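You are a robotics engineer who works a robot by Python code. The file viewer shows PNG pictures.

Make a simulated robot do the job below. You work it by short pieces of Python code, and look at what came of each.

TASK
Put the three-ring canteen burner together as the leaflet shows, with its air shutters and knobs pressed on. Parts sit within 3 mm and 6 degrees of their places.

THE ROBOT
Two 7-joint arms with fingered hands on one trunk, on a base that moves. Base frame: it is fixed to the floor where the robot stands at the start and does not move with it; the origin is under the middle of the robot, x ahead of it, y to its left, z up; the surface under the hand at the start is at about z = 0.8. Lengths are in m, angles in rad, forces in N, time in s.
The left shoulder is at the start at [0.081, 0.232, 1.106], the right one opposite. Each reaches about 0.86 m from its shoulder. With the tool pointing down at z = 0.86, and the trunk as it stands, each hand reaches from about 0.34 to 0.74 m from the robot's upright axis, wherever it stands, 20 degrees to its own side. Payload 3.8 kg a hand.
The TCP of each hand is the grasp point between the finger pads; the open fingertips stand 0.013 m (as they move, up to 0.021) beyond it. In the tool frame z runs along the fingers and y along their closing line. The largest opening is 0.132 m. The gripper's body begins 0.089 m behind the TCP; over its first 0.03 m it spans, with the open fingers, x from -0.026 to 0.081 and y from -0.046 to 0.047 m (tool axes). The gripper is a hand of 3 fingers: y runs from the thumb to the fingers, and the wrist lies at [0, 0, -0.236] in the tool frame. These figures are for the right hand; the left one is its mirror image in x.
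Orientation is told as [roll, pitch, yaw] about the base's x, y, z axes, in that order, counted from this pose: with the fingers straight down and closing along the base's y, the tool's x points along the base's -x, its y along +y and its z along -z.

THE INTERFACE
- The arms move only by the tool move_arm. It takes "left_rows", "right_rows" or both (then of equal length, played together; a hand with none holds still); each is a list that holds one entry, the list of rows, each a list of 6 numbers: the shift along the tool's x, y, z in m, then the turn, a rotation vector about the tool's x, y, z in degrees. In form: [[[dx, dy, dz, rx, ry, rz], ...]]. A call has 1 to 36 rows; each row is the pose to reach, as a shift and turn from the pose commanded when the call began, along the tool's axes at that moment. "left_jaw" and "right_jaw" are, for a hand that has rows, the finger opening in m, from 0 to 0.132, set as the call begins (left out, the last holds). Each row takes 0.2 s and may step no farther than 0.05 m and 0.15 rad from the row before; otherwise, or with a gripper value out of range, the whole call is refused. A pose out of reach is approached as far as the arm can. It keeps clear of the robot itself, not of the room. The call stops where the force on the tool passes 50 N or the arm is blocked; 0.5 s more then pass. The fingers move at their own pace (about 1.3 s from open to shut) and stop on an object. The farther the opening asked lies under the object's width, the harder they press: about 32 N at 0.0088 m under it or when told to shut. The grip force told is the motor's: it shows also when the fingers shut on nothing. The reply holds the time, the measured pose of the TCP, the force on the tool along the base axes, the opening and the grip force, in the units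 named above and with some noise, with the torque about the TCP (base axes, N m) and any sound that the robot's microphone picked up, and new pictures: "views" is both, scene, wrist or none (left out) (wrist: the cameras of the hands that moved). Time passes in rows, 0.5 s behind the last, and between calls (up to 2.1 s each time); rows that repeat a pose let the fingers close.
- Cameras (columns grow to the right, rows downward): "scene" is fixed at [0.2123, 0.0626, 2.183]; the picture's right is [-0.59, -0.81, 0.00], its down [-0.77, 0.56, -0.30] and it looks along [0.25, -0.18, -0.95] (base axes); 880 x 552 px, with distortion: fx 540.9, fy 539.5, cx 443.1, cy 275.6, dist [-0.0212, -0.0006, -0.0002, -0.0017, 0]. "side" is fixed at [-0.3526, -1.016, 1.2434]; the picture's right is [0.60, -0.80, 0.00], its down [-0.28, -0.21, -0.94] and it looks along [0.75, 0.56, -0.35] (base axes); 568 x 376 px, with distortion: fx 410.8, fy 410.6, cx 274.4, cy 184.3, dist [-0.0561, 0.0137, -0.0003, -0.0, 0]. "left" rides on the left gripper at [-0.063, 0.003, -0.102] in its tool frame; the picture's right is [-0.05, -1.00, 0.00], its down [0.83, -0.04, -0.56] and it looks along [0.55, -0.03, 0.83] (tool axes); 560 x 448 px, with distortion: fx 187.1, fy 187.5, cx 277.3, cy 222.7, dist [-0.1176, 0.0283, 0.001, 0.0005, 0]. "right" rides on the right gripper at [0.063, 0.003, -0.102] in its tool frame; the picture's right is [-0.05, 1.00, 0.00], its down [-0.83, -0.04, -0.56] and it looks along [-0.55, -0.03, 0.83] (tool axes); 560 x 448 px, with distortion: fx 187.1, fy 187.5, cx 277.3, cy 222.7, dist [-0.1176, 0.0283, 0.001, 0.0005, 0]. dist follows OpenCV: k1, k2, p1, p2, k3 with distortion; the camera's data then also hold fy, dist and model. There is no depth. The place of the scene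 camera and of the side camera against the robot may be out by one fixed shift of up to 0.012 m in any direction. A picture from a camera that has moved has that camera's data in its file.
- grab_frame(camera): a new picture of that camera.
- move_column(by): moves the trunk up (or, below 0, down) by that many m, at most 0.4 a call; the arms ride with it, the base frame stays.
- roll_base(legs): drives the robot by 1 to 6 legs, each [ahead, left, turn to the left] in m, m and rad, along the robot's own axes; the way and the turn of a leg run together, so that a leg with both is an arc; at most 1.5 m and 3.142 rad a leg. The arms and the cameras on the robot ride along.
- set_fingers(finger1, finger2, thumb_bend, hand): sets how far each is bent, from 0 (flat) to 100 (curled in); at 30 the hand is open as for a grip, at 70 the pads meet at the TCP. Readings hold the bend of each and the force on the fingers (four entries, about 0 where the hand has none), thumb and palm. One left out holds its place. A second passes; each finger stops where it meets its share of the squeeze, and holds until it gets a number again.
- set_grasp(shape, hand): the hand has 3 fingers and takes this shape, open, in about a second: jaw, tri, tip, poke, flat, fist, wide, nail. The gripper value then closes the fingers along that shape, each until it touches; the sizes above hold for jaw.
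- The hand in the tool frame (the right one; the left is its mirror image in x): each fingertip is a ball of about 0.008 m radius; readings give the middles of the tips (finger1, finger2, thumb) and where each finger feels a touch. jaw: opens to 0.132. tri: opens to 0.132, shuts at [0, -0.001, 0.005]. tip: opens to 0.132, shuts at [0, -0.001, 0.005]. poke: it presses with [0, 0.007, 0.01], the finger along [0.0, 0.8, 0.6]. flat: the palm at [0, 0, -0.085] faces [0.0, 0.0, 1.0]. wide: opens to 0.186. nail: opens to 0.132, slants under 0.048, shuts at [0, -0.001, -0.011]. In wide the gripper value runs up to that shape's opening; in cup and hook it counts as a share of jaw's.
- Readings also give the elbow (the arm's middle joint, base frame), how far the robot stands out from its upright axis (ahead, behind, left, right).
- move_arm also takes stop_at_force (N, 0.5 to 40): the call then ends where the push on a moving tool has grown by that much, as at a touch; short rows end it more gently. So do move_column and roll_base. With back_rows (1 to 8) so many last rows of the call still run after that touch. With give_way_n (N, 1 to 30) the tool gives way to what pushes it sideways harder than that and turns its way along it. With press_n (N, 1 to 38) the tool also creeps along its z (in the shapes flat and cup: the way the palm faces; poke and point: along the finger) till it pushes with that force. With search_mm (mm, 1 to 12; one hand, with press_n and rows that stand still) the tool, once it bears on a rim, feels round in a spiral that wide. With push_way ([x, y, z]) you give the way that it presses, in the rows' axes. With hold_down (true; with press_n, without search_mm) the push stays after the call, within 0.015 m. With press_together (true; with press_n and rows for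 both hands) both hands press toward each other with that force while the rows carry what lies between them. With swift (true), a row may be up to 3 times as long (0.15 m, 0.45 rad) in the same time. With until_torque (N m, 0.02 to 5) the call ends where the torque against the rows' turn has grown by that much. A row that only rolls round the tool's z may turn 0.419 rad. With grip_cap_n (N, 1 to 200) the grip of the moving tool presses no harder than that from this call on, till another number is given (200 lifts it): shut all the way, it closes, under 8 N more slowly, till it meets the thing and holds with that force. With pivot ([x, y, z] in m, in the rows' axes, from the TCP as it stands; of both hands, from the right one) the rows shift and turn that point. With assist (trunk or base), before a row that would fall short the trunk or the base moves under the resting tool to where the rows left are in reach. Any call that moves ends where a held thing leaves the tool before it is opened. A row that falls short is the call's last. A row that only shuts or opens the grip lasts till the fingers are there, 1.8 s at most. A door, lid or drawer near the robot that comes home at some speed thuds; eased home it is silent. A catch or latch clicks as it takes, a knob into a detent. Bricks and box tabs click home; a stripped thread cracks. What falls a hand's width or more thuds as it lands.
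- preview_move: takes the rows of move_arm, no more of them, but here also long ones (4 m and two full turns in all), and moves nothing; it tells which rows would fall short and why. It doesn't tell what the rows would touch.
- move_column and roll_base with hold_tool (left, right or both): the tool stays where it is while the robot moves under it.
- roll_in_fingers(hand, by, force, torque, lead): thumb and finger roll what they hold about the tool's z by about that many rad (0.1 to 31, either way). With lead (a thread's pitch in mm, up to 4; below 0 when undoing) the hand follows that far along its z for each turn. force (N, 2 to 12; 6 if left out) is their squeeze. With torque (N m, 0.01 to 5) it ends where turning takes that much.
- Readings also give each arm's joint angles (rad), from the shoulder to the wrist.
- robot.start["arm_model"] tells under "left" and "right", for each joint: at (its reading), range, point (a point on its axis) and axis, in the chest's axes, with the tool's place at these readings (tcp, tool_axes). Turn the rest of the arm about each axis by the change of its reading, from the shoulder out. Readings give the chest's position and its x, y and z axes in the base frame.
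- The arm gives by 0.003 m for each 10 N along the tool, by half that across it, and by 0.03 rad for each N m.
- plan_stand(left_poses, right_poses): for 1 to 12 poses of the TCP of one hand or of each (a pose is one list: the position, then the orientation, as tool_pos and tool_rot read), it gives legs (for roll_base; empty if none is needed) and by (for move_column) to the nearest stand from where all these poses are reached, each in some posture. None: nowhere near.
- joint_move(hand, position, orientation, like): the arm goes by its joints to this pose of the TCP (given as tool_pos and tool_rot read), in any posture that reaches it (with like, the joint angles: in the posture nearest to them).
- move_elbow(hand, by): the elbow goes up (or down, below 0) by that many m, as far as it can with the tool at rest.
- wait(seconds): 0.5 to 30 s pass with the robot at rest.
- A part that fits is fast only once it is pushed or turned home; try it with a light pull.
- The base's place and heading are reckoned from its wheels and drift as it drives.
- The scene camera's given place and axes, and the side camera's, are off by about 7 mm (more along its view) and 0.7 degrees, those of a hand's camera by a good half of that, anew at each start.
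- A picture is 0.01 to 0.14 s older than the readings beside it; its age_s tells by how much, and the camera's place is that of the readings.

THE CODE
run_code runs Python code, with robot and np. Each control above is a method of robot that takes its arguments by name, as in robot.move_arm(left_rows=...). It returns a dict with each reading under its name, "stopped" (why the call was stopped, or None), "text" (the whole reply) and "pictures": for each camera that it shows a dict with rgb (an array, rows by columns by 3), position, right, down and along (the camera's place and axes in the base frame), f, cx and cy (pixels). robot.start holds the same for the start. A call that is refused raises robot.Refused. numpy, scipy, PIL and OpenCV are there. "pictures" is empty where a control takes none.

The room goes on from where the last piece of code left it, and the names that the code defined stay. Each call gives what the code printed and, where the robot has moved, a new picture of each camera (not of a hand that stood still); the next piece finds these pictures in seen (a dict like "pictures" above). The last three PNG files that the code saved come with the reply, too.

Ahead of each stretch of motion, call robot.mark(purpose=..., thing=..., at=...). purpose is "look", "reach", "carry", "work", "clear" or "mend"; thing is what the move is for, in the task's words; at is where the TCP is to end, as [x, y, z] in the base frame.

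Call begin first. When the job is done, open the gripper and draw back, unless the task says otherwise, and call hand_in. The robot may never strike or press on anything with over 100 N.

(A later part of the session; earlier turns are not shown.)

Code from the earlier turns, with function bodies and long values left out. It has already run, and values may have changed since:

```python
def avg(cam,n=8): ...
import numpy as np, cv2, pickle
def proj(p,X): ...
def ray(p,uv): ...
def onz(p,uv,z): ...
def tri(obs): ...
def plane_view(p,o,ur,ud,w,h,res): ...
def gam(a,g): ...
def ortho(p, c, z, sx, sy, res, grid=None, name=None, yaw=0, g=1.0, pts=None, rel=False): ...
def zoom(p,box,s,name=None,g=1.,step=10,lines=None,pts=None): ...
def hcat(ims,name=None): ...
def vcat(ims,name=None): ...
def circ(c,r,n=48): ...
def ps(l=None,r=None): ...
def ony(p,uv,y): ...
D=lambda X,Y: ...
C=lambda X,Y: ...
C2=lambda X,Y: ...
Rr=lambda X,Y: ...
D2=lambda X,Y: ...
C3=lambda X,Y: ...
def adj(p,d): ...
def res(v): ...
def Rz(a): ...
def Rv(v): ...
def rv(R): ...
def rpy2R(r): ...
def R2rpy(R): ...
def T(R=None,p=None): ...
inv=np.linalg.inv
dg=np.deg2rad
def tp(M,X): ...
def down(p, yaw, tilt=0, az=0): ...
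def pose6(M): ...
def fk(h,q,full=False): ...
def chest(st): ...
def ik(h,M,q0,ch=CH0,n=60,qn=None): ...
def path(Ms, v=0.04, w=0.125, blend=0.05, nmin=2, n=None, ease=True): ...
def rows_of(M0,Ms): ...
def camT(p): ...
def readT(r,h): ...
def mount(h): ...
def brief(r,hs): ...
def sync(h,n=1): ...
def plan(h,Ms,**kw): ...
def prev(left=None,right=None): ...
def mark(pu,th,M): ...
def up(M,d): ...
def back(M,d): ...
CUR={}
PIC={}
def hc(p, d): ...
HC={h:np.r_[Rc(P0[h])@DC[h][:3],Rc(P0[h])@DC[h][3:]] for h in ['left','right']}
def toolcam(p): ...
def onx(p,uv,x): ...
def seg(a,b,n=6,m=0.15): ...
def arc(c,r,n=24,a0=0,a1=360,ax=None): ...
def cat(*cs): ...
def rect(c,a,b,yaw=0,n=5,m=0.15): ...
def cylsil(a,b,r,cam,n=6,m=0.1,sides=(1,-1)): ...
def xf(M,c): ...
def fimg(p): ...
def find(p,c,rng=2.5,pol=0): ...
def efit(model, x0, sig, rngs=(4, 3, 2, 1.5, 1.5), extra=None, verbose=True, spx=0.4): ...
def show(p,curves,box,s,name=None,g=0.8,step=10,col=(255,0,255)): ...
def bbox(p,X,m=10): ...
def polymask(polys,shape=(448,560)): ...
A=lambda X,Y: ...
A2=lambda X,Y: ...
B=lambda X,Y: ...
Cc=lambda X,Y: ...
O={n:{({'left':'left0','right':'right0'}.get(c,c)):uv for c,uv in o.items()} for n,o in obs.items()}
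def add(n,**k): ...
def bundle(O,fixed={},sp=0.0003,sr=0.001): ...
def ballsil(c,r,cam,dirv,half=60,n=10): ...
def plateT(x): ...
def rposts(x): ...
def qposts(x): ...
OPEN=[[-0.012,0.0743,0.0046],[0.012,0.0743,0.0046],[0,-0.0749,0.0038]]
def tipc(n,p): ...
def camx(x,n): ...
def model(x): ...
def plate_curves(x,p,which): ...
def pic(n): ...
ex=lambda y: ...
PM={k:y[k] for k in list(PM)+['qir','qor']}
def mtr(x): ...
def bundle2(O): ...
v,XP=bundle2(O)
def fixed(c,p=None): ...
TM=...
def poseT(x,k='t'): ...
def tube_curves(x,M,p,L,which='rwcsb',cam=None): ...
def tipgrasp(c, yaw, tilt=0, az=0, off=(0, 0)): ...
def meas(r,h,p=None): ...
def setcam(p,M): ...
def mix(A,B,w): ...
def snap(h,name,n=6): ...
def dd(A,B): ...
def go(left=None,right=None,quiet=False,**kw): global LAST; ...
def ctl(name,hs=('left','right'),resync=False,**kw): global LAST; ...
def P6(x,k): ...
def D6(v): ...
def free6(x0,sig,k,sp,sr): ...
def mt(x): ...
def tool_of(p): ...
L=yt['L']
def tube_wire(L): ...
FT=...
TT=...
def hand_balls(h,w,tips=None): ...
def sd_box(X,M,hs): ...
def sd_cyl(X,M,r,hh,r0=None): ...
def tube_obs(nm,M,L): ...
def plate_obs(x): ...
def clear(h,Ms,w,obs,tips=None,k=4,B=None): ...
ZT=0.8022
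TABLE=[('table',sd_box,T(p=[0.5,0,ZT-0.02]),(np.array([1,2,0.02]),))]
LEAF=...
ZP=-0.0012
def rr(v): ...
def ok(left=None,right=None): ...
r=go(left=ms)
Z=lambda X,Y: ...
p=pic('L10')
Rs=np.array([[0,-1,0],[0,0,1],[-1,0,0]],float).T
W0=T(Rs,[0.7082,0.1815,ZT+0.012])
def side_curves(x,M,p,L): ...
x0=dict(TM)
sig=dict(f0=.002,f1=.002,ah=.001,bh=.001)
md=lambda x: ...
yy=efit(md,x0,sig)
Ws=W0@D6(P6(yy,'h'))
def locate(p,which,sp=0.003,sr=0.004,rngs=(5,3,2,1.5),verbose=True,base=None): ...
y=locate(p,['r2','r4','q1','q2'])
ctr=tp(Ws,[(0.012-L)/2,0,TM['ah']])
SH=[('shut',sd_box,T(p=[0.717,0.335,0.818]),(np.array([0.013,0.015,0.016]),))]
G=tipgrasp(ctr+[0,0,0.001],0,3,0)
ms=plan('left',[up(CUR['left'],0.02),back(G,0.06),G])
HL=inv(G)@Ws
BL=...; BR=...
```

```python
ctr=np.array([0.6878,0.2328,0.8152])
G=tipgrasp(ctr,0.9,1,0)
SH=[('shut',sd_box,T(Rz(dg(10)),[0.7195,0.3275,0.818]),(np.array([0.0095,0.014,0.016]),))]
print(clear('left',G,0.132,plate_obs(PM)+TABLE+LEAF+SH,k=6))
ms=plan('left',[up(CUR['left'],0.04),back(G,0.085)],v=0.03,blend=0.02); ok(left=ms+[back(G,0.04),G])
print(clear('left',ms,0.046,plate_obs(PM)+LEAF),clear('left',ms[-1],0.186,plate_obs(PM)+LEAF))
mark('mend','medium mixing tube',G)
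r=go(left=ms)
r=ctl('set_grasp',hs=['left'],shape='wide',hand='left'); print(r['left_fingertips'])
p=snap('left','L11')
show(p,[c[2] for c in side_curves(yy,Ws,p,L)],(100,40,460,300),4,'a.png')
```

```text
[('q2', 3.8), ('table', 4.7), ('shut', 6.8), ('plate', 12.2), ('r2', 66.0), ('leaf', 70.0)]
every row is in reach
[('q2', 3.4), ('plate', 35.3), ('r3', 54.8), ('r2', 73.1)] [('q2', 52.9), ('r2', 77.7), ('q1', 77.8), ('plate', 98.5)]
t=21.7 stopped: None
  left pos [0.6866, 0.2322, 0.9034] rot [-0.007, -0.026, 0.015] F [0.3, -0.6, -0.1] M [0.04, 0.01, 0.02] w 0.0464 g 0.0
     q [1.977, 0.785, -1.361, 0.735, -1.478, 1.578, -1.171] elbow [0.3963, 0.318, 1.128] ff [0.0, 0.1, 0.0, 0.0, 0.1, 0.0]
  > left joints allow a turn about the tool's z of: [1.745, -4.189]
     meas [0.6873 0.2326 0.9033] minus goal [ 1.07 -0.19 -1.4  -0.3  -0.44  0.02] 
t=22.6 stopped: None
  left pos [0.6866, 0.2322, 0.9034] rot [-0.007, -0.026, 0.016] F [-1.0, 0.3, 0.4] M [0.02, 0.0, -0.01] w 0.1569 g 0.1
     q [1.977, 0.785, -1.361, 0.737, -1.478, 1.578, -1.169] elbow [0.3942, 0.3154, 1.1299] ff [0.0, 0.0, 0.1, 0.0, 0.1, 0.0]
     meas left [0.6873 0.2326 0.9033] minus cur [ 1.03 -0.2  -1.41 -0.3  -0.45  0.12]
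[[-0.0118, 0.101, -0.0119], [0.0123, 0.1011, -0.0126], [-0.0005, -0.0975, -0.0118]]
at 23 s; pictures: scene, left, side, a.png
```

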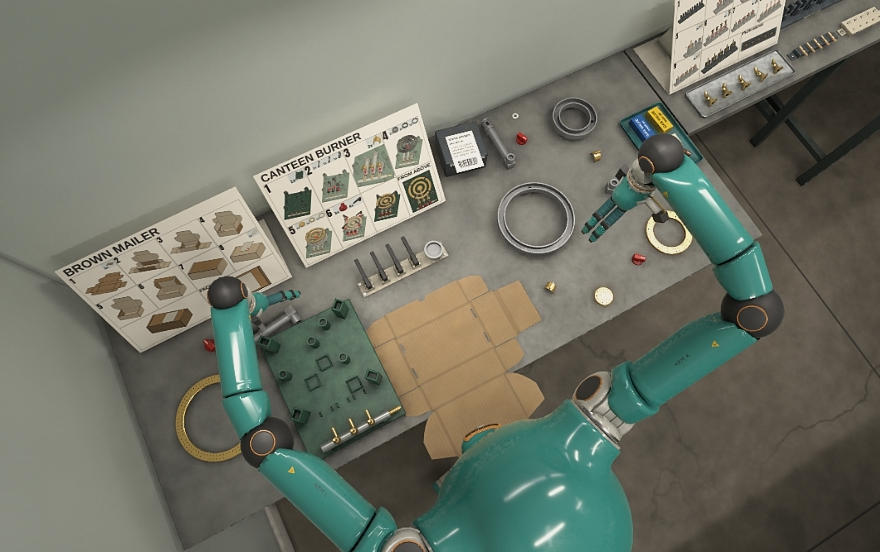

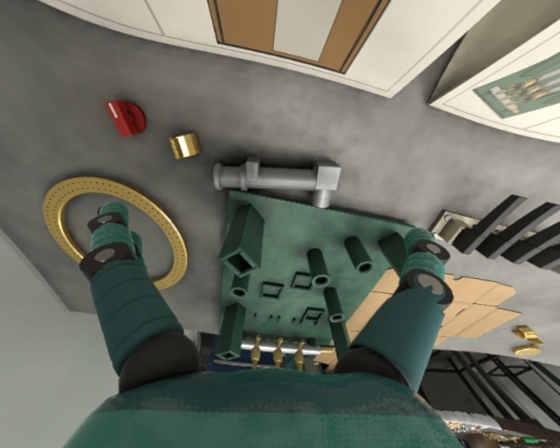

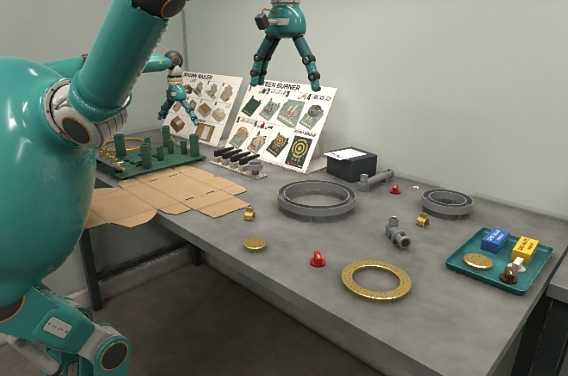

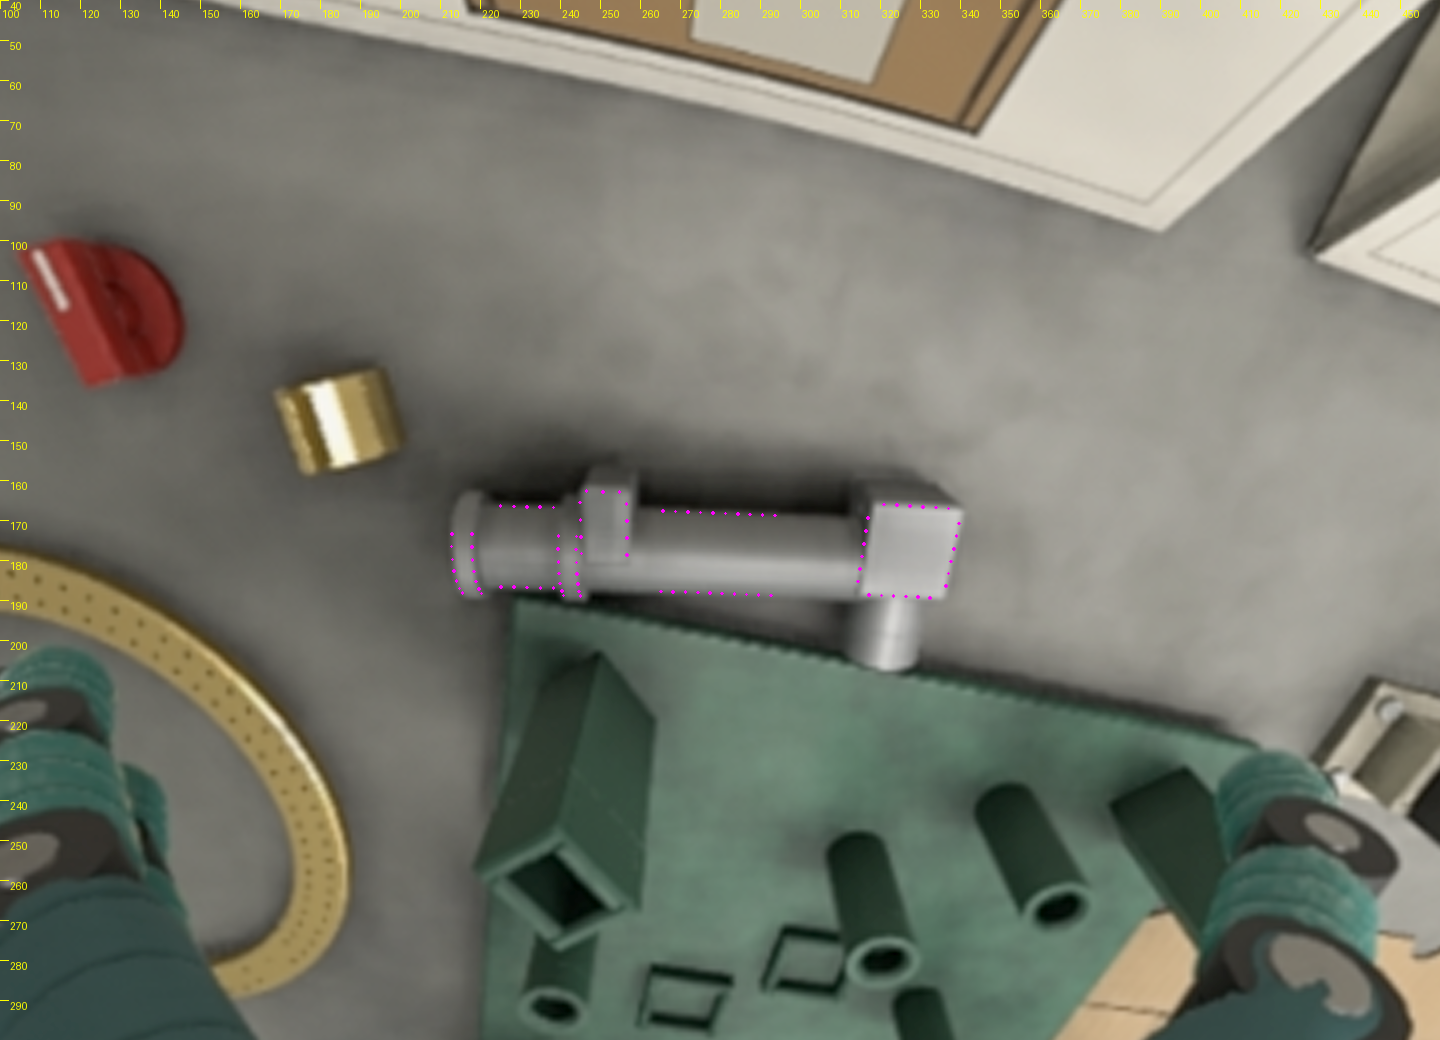

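```python
r=go(left=plan('left',[back(G,0.028)],v=0.025),left_jaw=0.142); print(r['left_fingertips'])
p=snap('left','L12')
x0=dict(yy);sig={}; free6(x0,sig,'h',[.002,.002,.002],[0.01,0.02,0.01])
md=lambda x:side_curves(x,Ws@D6(P6(x,'h')),p,L)
y2=efit(md,x0,sig); Ws2=Ws@D6(P6(y2,'h')); print(tp(Ws2,[[0.012,0,0.0195],[-L,0,0.0195]])); print(tp(G,r['left_fingertips']))
show(p,[c[2] for c in md(y2)],(130,100,430,280),4,'a.png')
```

```text
t=24.1 stopped: None
  left pos [0.6881, 0.2313, 0.8474] rot [-0.005, -0.024, 0.01] F [1.1, -0.3, 1.2] M [0.01, 0.0, -0.01] w 0.1389 g 0.0
     q [1.89, 0.761, -1.37, 0.74, -1.497, 1.485, -1.173] elbow [0.4004, 0.3159, 1.0966] ff [0.1, 0.0, 0.0, 0.1, 0.0, 0.0]
  > left joints allow a turn about the tool's z of: [1.745, -4.189]
     meas [0.6871 0.2318 0.8467] minus goal [-0.16 -1.   -0.97 -0.19 -0.41 -0.34] 
[[-0.012, 0.0779, 0.0023], [0.0124, 0.0783, 0.003], [-0.0001, -0.0797, 0.0014]]
h0=0.0002(0.0001) h1=0.0005(0.0005) h2=-0.0021(0.0003) h3=-0.0064(0.0090) h4=0.0067(0.0045) h5=-0.0052(0.0060)
  n 90 median px 0.3 in 0.7px 0.82
[[0.6909 0.1677 0.8131]
 [0.6881 0.2977 0.8166]]
[[0.6985 0.3109 0.8176]
 [0.6741 0.3109 0.8165]
 [0.6891 0.1531 0.8183]]
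at 24 s; pictures: scene, left, side, a.png
```

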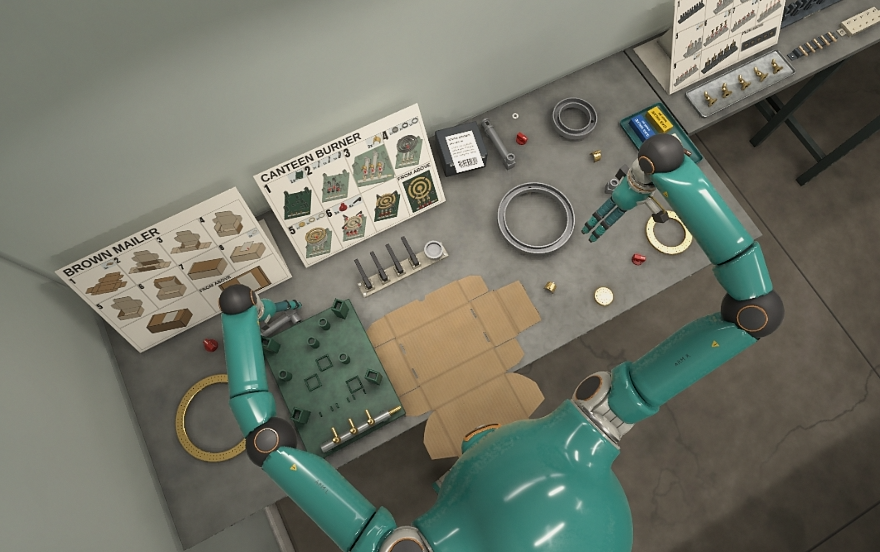

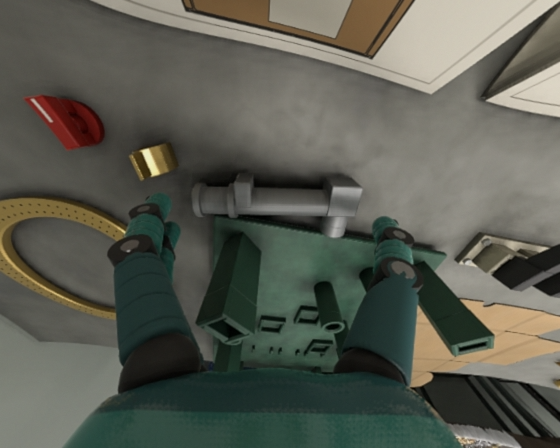

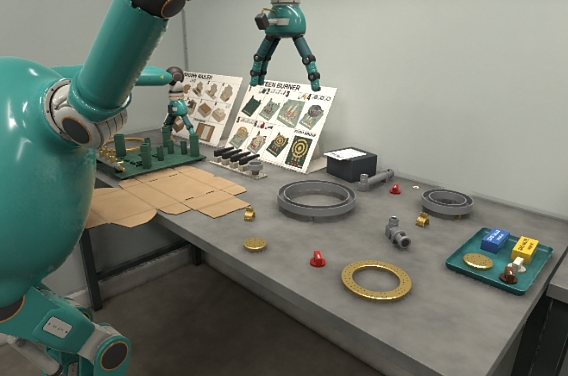

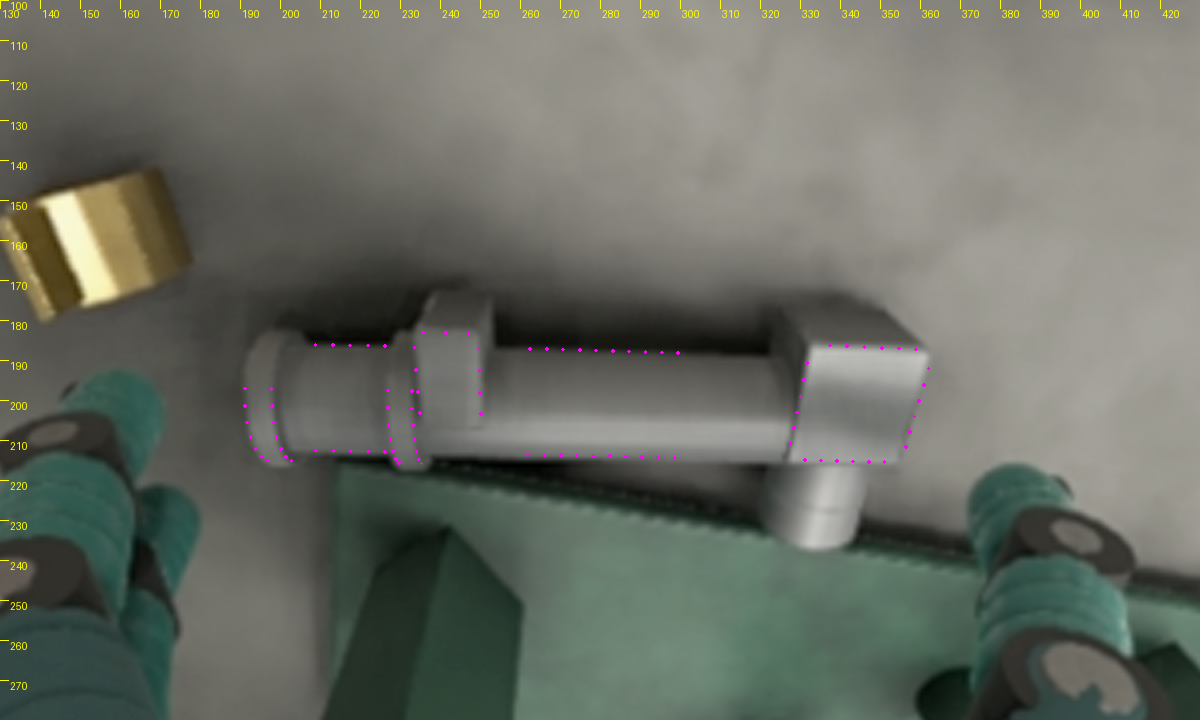

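```python
G=T(p=[0.002,0,-0.001])@G
r=go(left=plan('left',[G],v=0.015))
r=go(left=[CUR['left']],left_jaw=0.118); print(r['left_fingertips'])
p=snap('left','L13',3); zoom(p,(130,100,430,280),4,'a.png')
```

```text
t=25.4 stopped: None
  left pos [0.69, 0.2332, 0.8191] rot [-0.005, -0.024, 0.01] F [-0.4, 0.0, -0.2] M [-0.03, 0.0, 0.0] w 0.1388 g 0.1
     q [1.854, 0.723, -1.374, 0.679, -1.504, 1.443, -1.204] elbow [0.3968, 0.3091, 1.0829] ff [0.0, 0.1, 0.0, 0.0, 0.0, 0.0]
  > left joints allow a turn about the tool's z of: [1.745, -4.189]
     meas [0.6902 0.2325 0.8184] minus goal [ 0.43 -0.27 -0.32 -0.26 -0.4  -0.37] 
t=26.7 stopped: None
  left pos [0.6897, 0.2327, 0.8187] rot [-0.008, -0.024, 0.01] F [0.0, -0.3, 0.5] M [-0.18, 0.01, 0.01] w 0.1254 g 30.3
     q [1.854, 0.724, -1.372, 0.681, -1.503, 1.443, -1.206] elbow [0.3968, 0.3124, 1.0839] ff [16.7, 16.5, 0.1, 0.0, 33.1, 0.1]
  > left joints allow a turn about the tool's z of: [1.745, -4.189]
     meas [0.6908 0.2321 0.8188] minus goal [ 1.04 -0.68  0.09 -0.43 -0.44 -0.36] 
[[-0.0118, 0.069, 0.005], [0.0117, 0.0694, 0.0052], [0.0007, -0.0729, 0.0047]]
at 27 s; pictures: scene, left, side, a.png
```

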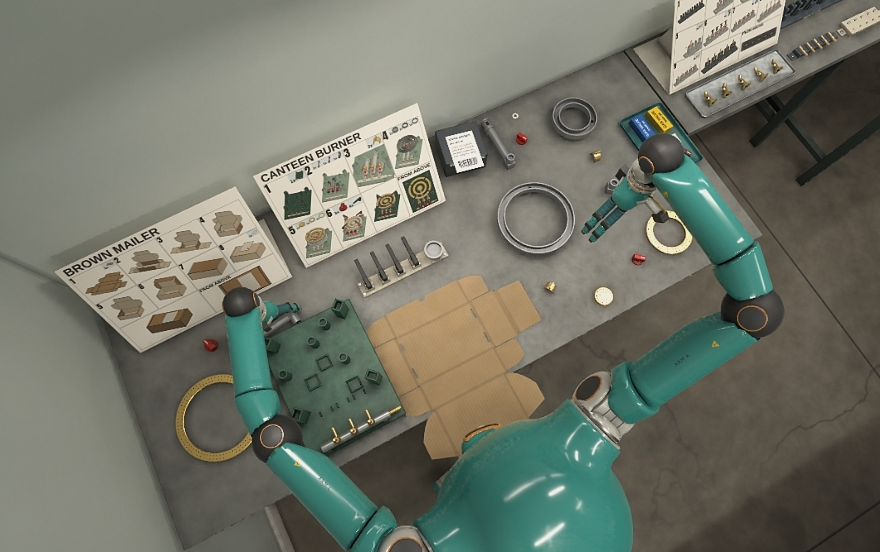

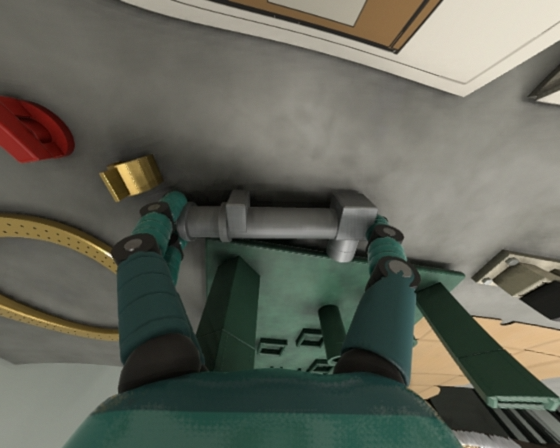

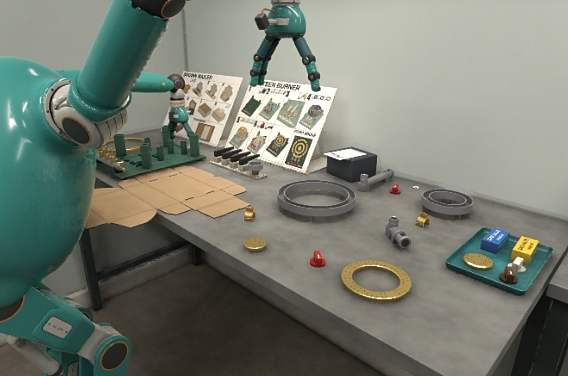

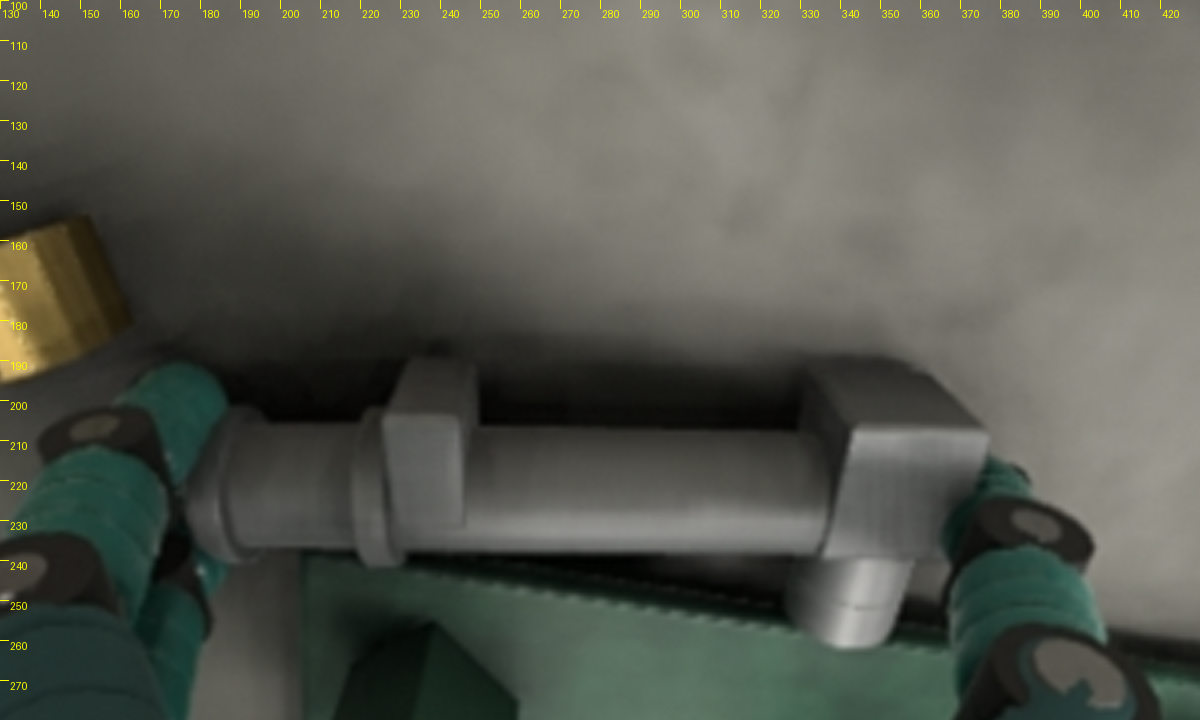

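```python
G0=CUR['left'].copy(); HL=inv(G0)@Ws2
mark('mend','medium mixing tube',[0.5,0.0,1.02])
ms=plan('left',[T(p=[0.003,0,0.02])@G0,T(p=[0.003,0,0.09])@G0,T(p=[-0.015,-0.02,0.125])@G0],v=0.03,blend=0.015); ok(left=ms)
r=go(left=ms); print(r['left_fingertips'])
p=snap('left','L14'); pt=toolcam(p)
x0=dict(yy);sig={}; free6(x0,sig,'h',[.003,.003,.003],[0.05,0.03,0.03])
md=lambda x:side_curves(x,HL@D6(P6(x,'h')),pt,L)
y2=efit(md,x0,sig,rngs=(6,4,3,2,1.5)); HL2=HL@D6(P6(y2,'h')); print(HL2); print(tp(inv(HL2),r['left_fingertips']))
show(pt,[c[2] for c in md(y2)],(130,160,430,280),4,'a.png')
```

```text
every row is in reach
t=28.5 stopped: None
  left pos [0.674, 0.213, 0.9441] rot [-0.004, -0.025, 0.013] F [-0.3, -0.3, -1.6] M [-0.03, 0.0, -0.01] w 0.1254 g 27.6
     q [2.035, 0.815, -1.342, 0.834, -1.47, 1.642, -1.089] elbow [0.3907, 0.3196, 1.1495] ff [14.7, 14.8, 0.1, 0.0, 29.3, 0.1]
  > left joints allow a turn about the tool's z of: [1.92, -4.014]
     meas [0.6733 0.2129 0.9442] minus goal [-1.42  0.06  0.47 -0.2  -0.41 -0.24] 
[[-0.0118, 0.069, 0.005], [0.0117, 0.0694, 0.0052], [0.0007, -0.0729, 0.0047]]
h0=0.0004(0.0001) h1=-0.0024(0.0004) h2=0.0012(0.0003) h3=-0.0298(0.0140) h4=0.0009(0.0047) h5=-0.0066(0.0059)
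  n 92 median px 0.22 in 0.7px 0.9
[[-0.0066 -0.0487  0.9988 -0.0182]
 [-0.9994 -0.0332 -0.0083 -0.0533]
 [ 0.0336 -0.9983 -0.0484  0.008 ]
 [ 0.      0.      0.      1.    ]]
[[-0.1224 -0.0014  0.0056]
 [-0.1229 -0.0027  0.029 ]
 [ 0.0193  0.003   0.0192]]
at 29 s; pictures: scene, left, side, a.png
```

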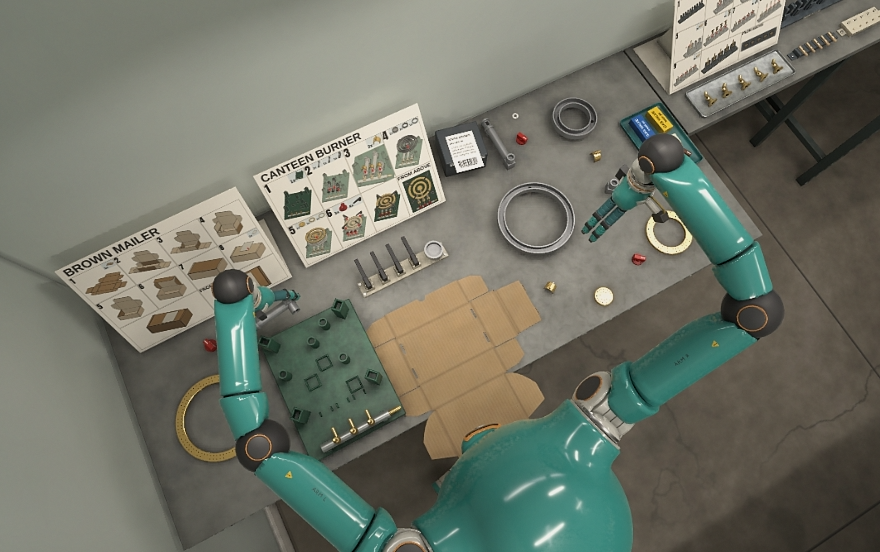

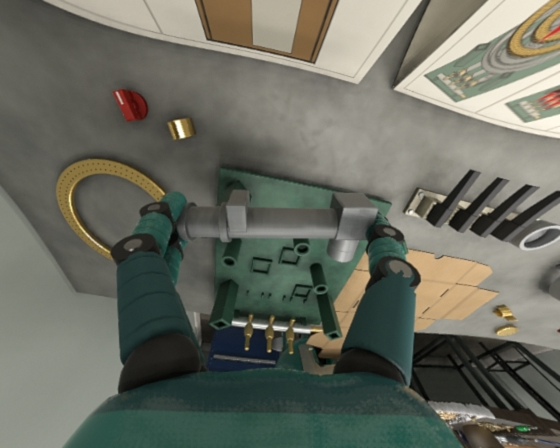

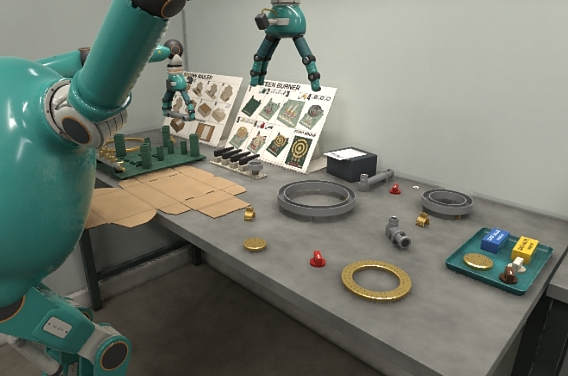

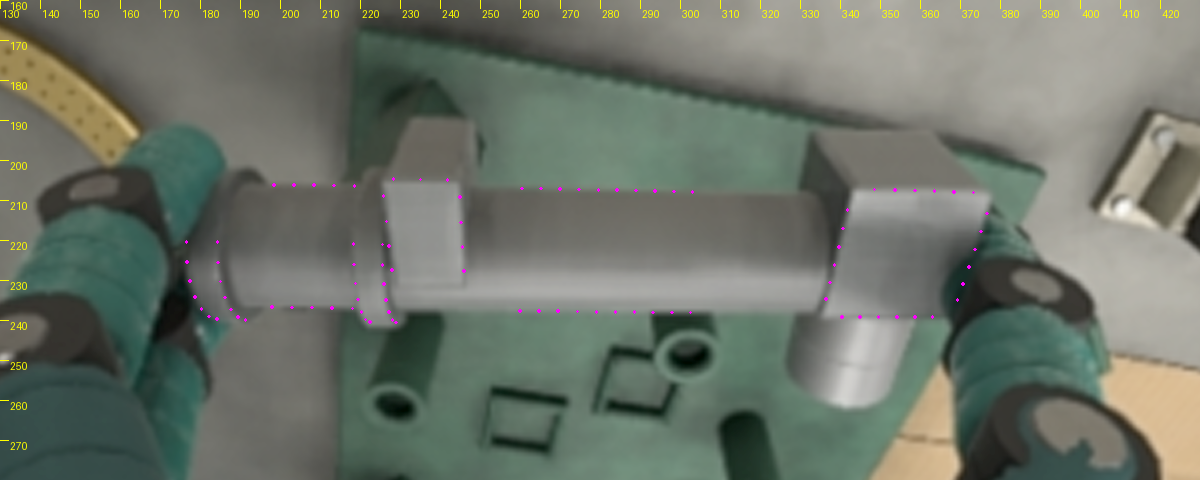

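```python
HL=HL2
Wh=T(Rz(dg(-5))@Rv([dg(32),0,0]),(0.53,0.03,1.0)); GL=Wh@inv(HL); HRg=inv(tipgrasp([-0.033,0,0.0196],180,14,90)); GR=Wh@inv(HRg)
mr=plan('right',[down([0.45,-0.3,1.13],85,15,90),back(GR,0.075)],v=0.04,w=0.135,blend=0.08)
ml=plan('left',[down([0.6,0.13,0.99],35,15,-60),GL],n=len(mr)-4,blend=0.08)
print(len(ml),len(mr)); ok(ml,mr)
BL=hand_balls('left',0.13); BR=hand_balls('right',0.046)
def gap(A,B,BL,BR):
    A_=tp(A,BL[:,:3]); B_=tp(B,BR[:,:3]); return (np.linalg.norm(A_[:,None]-B_[None],axis=2)-BL[:,3][:,None]-BR[:,3][None]).min()
print([round(gap(ml[min(i,len(ml)-1)],mr[i],BL,BR),3) for i in range(len(mr)-6,len(mr))],gap(GL,GR,BL,BR),clear('left',ml,0.13,plate_obs(PM)))
r=go(ml,mr,right_jaw=0.046)
pl=snap('left','L15'); p=snap('right','R1')
Wh2=CUR['left']@HL
hcat([show(p,[c[2] for c in tube_curves(TM,Wh2,p,L)],(170,100,390,300),4),show(toolcam(pl),[c[2] for c in side_curves(yy,HL,toolcam(pl),L)],(160,160,400,360),3)],'a.png')
```

```text
22 26
Traceback (most recent call last):
  File "code40", line 6, in <module>
    print(len(ml),len(mr)); ok(ml,mr)
                            ~~^^^^^^^
  File "code29", line 3, in ok
    t=prev(left,right); assert 'every row is in reach' in t and 'fall short' not in t, 'not in reach'
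Refused: give rows for one hand, or as many for the one as for the other
at 29 s; pictures: none, as the robot has not moved
```

```python
def prev(left=None,right=None):
    kw={}
    if left and right:
        n=max(len(left),len(right)); left=list(left)+[left[-1]]*(n-len(left)); right=list(right)+[right[-1]]*(n-len(right))
    if left: kw['left_rows']=[rows_of(CUR['left'],left)]
    if right: kw['right_rows']=[rows_of(CUR['right'],right)]
    t=robot.preview_move(**kw)['text']; print('\n'.join(l for l in t.split('\n') if 'fingertips at' not in l)); return t
ok(ml,mr)
BL=hand_balls('left',0.13); BR=hand_balls('right',0.046)
def gap(A,B,BL,BR):
    A_=tp(A,BL[:,:3]); B_=tp(B,BR[:,:3]); return (np.linalg.norm(A_[:,None]-B_[None],axis=2)-BL[:,3][:,None]-BR[:,3][None]).min()
gs=[round(gap(ml[min(i,len(ml)-1)],mr[i],BL,BR),3) for i in range(len(mr))]
print(gs[-6:],gap(GL,GR,BL,BR),clear('left',ml,0.13,plate_obs(PM))); assert min(gs)>0.02
r=go(ml,mr,right_jaw=0.046)
pl=snap('left','L15'); p=snap('right','R1')
Wh2=CUR['left']@HL
hcat([show(p,[c[2] for c in tube_curves(TM,Wh2,p,L)],(170,100,390,300),4),show(toolcam(pl),[c[2] for c in side_curves(yy,HL,toolcam(pl),L)],(160,160,400,360),3)],'a.png')
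```

```text
every row is in reach
[np.float64(0.14), np.float64(0.121), np.float64(0.105), np.float64(0.09), np.float64(0.078), np.float64(0.074)] 0.020694961493120348 [('q2', 36.0), ('q1', 76.3), ('q3', 78.3), ('r2', 87.3)]
t=34.1 stopped: None
  left pos [0.4764, 0.0301, 1.0154] rot [-0.054, 0.965, 1.459] F [0.4, -0.4, -1.3] M [0.02, 0.03, 0.0] w 0.1254 g 27.3
     q [1.765, 1.293, -1.096, 1.915, -0.824, 0.869, 0.742] elbow [0.3107, 0.4654, 1.125] ff [14.5, 14.5, 0.1, 0.0, 28.8, 0.0]
  right pos [0.4915, -0.0343, 1.07] rot [-0.8, 0.003, 3.056] F [-0.7, -1.1, -0.3] M [-0.04, -0.03, -0.01] w 0.0454 g 0.0
     q [-0.468, 2.562, 1.1, 1.693, -0.328, 0.82, -0.96] elbow [0.2591, -0.4064, 1.2696] ff [0.0, 0.1, 0.0, 0.0, 0.0, 0.1]
  > left joints allow a turn about the tool's z of: [4.014, -3.316]
  > right joints allow a turn about the tool's z of: [3.84, -2.443]
     meas [0.4758 0.0301 1.0166] minus goal [-0.27  0.48 -1.64 -0.09 -0.3  -0.22] 
     meas [ 0.4922 -0.0339  1.0704] minus goal [ 0.94  0.53 -1.43 -0.18 -0.16  0.04]
at 34 s; pictures: scene, right, left, side, a.png
```

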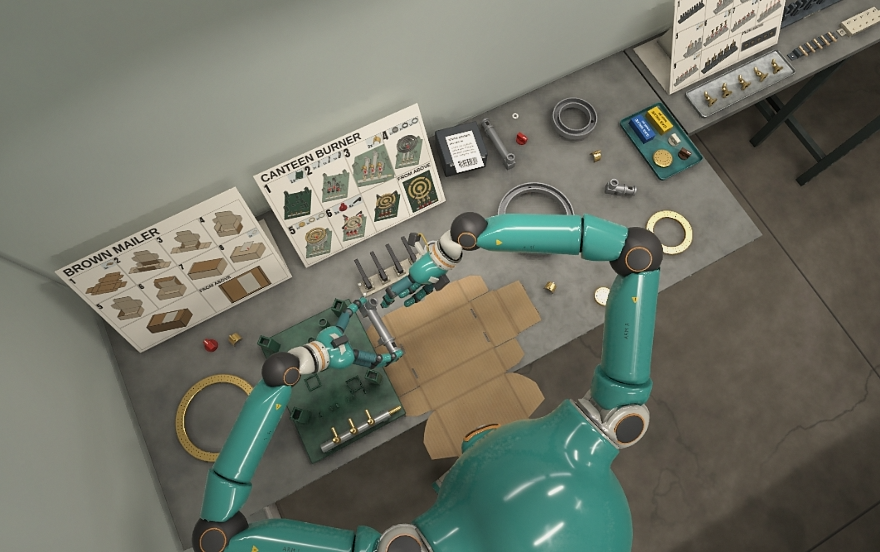

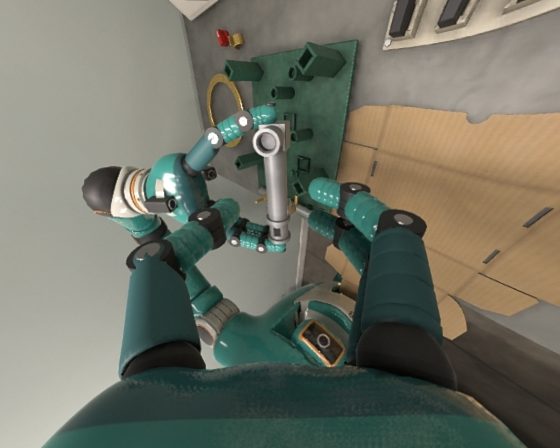

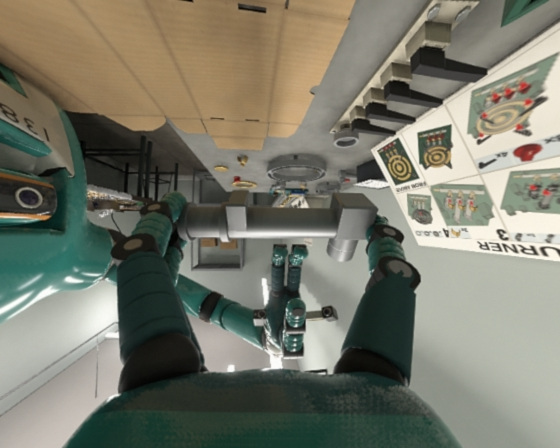

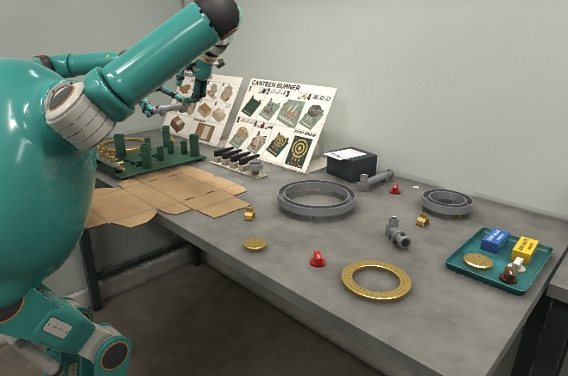

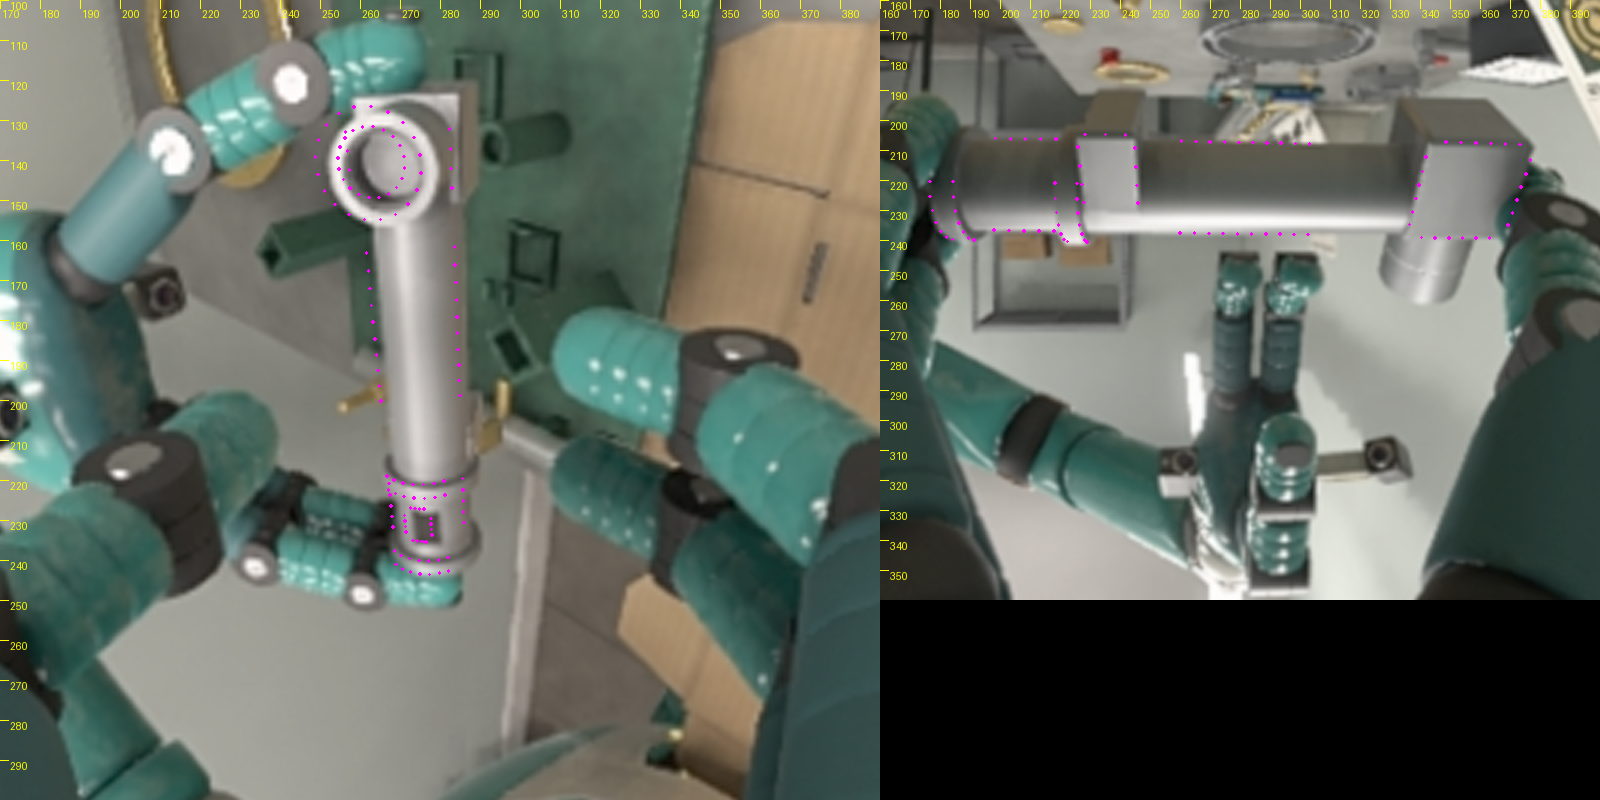

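```python
def tips_curves(n,p,dirs=None):
    M=PIC[n]['tool']; h=PIC[n]['hand']; s=1 if h=='right' else -1; cam=tp(inv(M),p['position']); t=np.array(PIC[n]['tips'],float)
    t[:,0]=[s*0.012,-s*0.012,0]; t[:2,1]=t[:2,1].mean(); w=t[0,1]
    t[:2,2]=np.interp(w,FT[:,0],FT[:,1]); t[2,2]=np.interp(-t[2,1],TT[:,0],TT[:,1])
    d=[(s*0.5,-0.4,0.8),(s*0.3,-0.8,0.8),(s*0.5,0.4,0.8)] if w>0.06 else [(s*0.3,-1,0.3),(0,-1,0.2),(s*0.3,1,0.6)]
    return [('tip',dict(p,mask=None),xf(M,ballsil(c,r,cam,dd_,50,9)),0) for c,r,dd_ in zip(t,(0.008,0.008,0.009),d)]
PIC['right0']['tips']=[OPEN[1],OPEN[0],OPEN[2]]
x0={};sig={}; free6(x0,sig,'c',0.003,0.006); free6(x0,sig,'a',0.0007,0.003); free6(x0,sig,'b',0.0007,0.002); free6(x0,sig,'t',0.0015,[0.04,0.015,0.015])
r0pts=[(XP[n],O[n]['right0']) for n in O if 'right0' in O[n] and 'left0' in O[n]]
def cm(x,n,k=None):
    q=PIC[n] if k is None else hc(PIC[n],P6(x,k)); return hc(q,HC['right']+P6(x,'c'))
WR=['q1','q2','r2','r3','nob']
def md(x):
    p=cm(x,'R1','a')
    return plate_curves(PM,p,WR)+tube_curves(TM,Wh2@D6(P6(x,'t')),p,L,'rws')+tips_curves('R1',cm(x,'R1'))+tips_curves('right0',cm(x,'right0'))
ex=lambda x:np.concatenate([(proj(cm(x,'right0','b'),X)-uv)/0.7 for X,uv in r0pts])
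y=efit(md,x0,sig,rngs=(5,4,3,2,1.5),extra=ex); print(ex(y))
show(cm(y,'R1','a'),[c[2] for c in md(y) if c[1].get('name')=='R1'],(200,30,380,260),6,'a.png')
print(HC['right']+P6(y,'c'))
```

```text
c0=-0.0018(0.0004) c1=-0.0011(0.0003) c2=-0.0002(0.0004) c3=-0.0017(0.0025) c4=0.0029(0.0023) c5=0.0019(0.0018) a0=-0.0000(0.0005) a1=0.0000(0.0006) a2=0.0002(0.0006) a3=0.0001(0.0021) a4=-0.0005(0.0021) a5=-0.0001(0.0021) b0=0.0001(0.0006) b1=0.0001(0.0007) b2=0.0001(0.0007) b3=-0.0003(0.0017) b4=0.0000(0.0017) b5=0.0001(0.0018) t0=0.0001(0.0006) t1=-0.0008(0.0006) t2=0.0007(0.0010) t3=0.0256(0.0113) t4=-0.0054(0.0075) t5=-0.0049(0.0045)
  n 275 median px 0.22 in 0.7px 0.86
[ 0.2945  0.5379  0.3267  0.1564 -0.1027  0.1872 -0.3486  0.0928  0.0382 -0.9237 -0.0266  0.1146]
[ 0.0015  0.002  -0.0006 -0.0089  0.0082  0.006 ]
at 34 s; pictures: a.png
```

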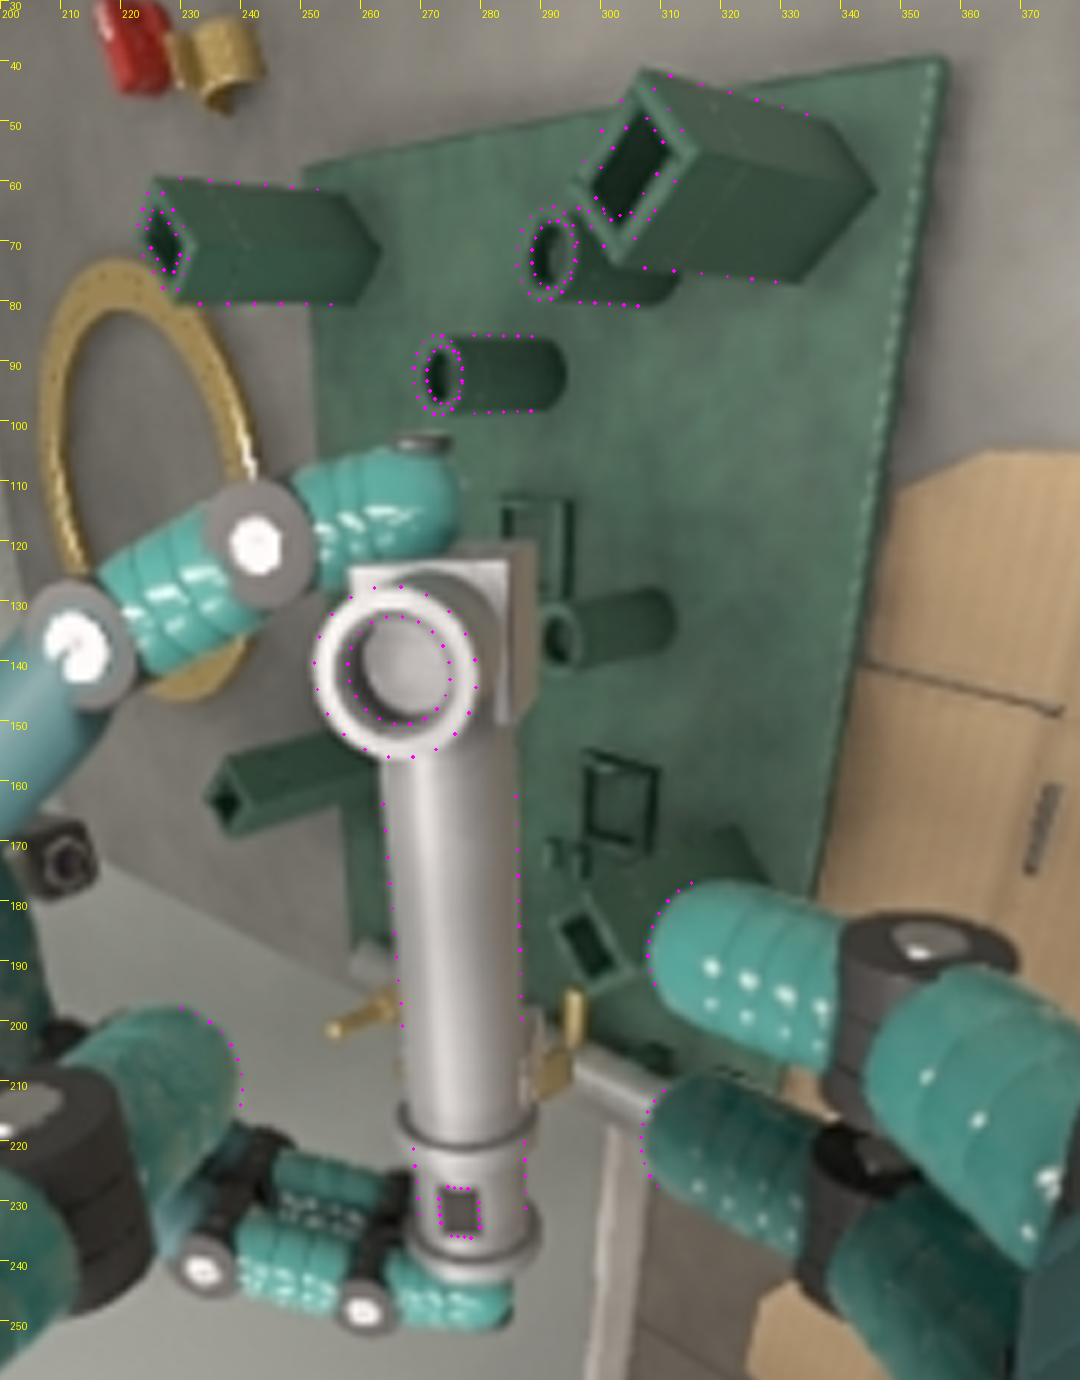

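```python
HC['right']=HC['right']+P6(y,'c'); Wh3=Wh2@D6(P6(y,'t'))
HRg=inv(tipgrasp([-0.0335,0,0.0190],180,14,90)); GR=Wh3@inv(HRg)
Wp=plateT(PM)@T(p=[-0.0315,0.044,ZP]); Gp=Wp@inv(HRg)
print(clear('right',Gp,0.028,plate_obs(PM)))
ok(right=plan('right',[GR,back(GR,0.02),up(Gp,0.13),Gp]))
mark('mend','medium mixing tube',GR)
r=go(right=plan('right',[GR],v=0.025),right_jaw=0.038)
p=snap('right','R2'); pl=snap('left','L16',3)
x0={};sig={}; free6(x0,sig,'t',0.0015,[0.03,0.015,0.015])
md=lambda x:tube_curves(TM,Wh3@D6(P6(x,'t')),p,L,'rws')
y=efit(md,x0,sig); Wh4=Wh3@D6(P6(y,'t')); print(tp(inv(Wh4)@CUR['right'],r['right_fingertips']))
hcat([show(p,[c[2] for c in md(y)],(200,100,360,300),5),zoom(pl,(160,160,400,360),3)],'a.png')
```

```text
[('plate', 3.9), ('q4', 4.4), ('r1', 28.3), ('q3', 53.2)]
right hand would fall short: row 2, 3, 4, 5, 6, 7, 8, 9, 10, 11, 12, 13, 14 (row 2: joint 2 at its end (1 is at the shoulder); short by 0.01 m and 0.0 rad; the last pose is in reach with the trunk moved by 0.05 m; with assist the robot looks for a place from which the rows are in reach)
Traceback (most recent call last):
  File "code43", line 6, in <module>
    ok(right=plan('right',[GR,back(GR,0.02),up(Gp,0.13),Gp]))
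    ~~^^^^^^^^^^^^^^^^^^^^^^^^^^^^^^^^^^^^^^^^^^^^^^^^^^^^^^^
  File "code29", line 3, in ok
    t=prev(left,right); assert 'every row is in reach' in t and 'fall short' not in t, 'not in reach'
                               ^^^^^^^^^^^^^^^^^^^^^^^^^^^^^^^^^^^^^^^^^^^^^^^^^^^^^^
AssertionError: not in reach
at 34 s; pictures: scene, side
```

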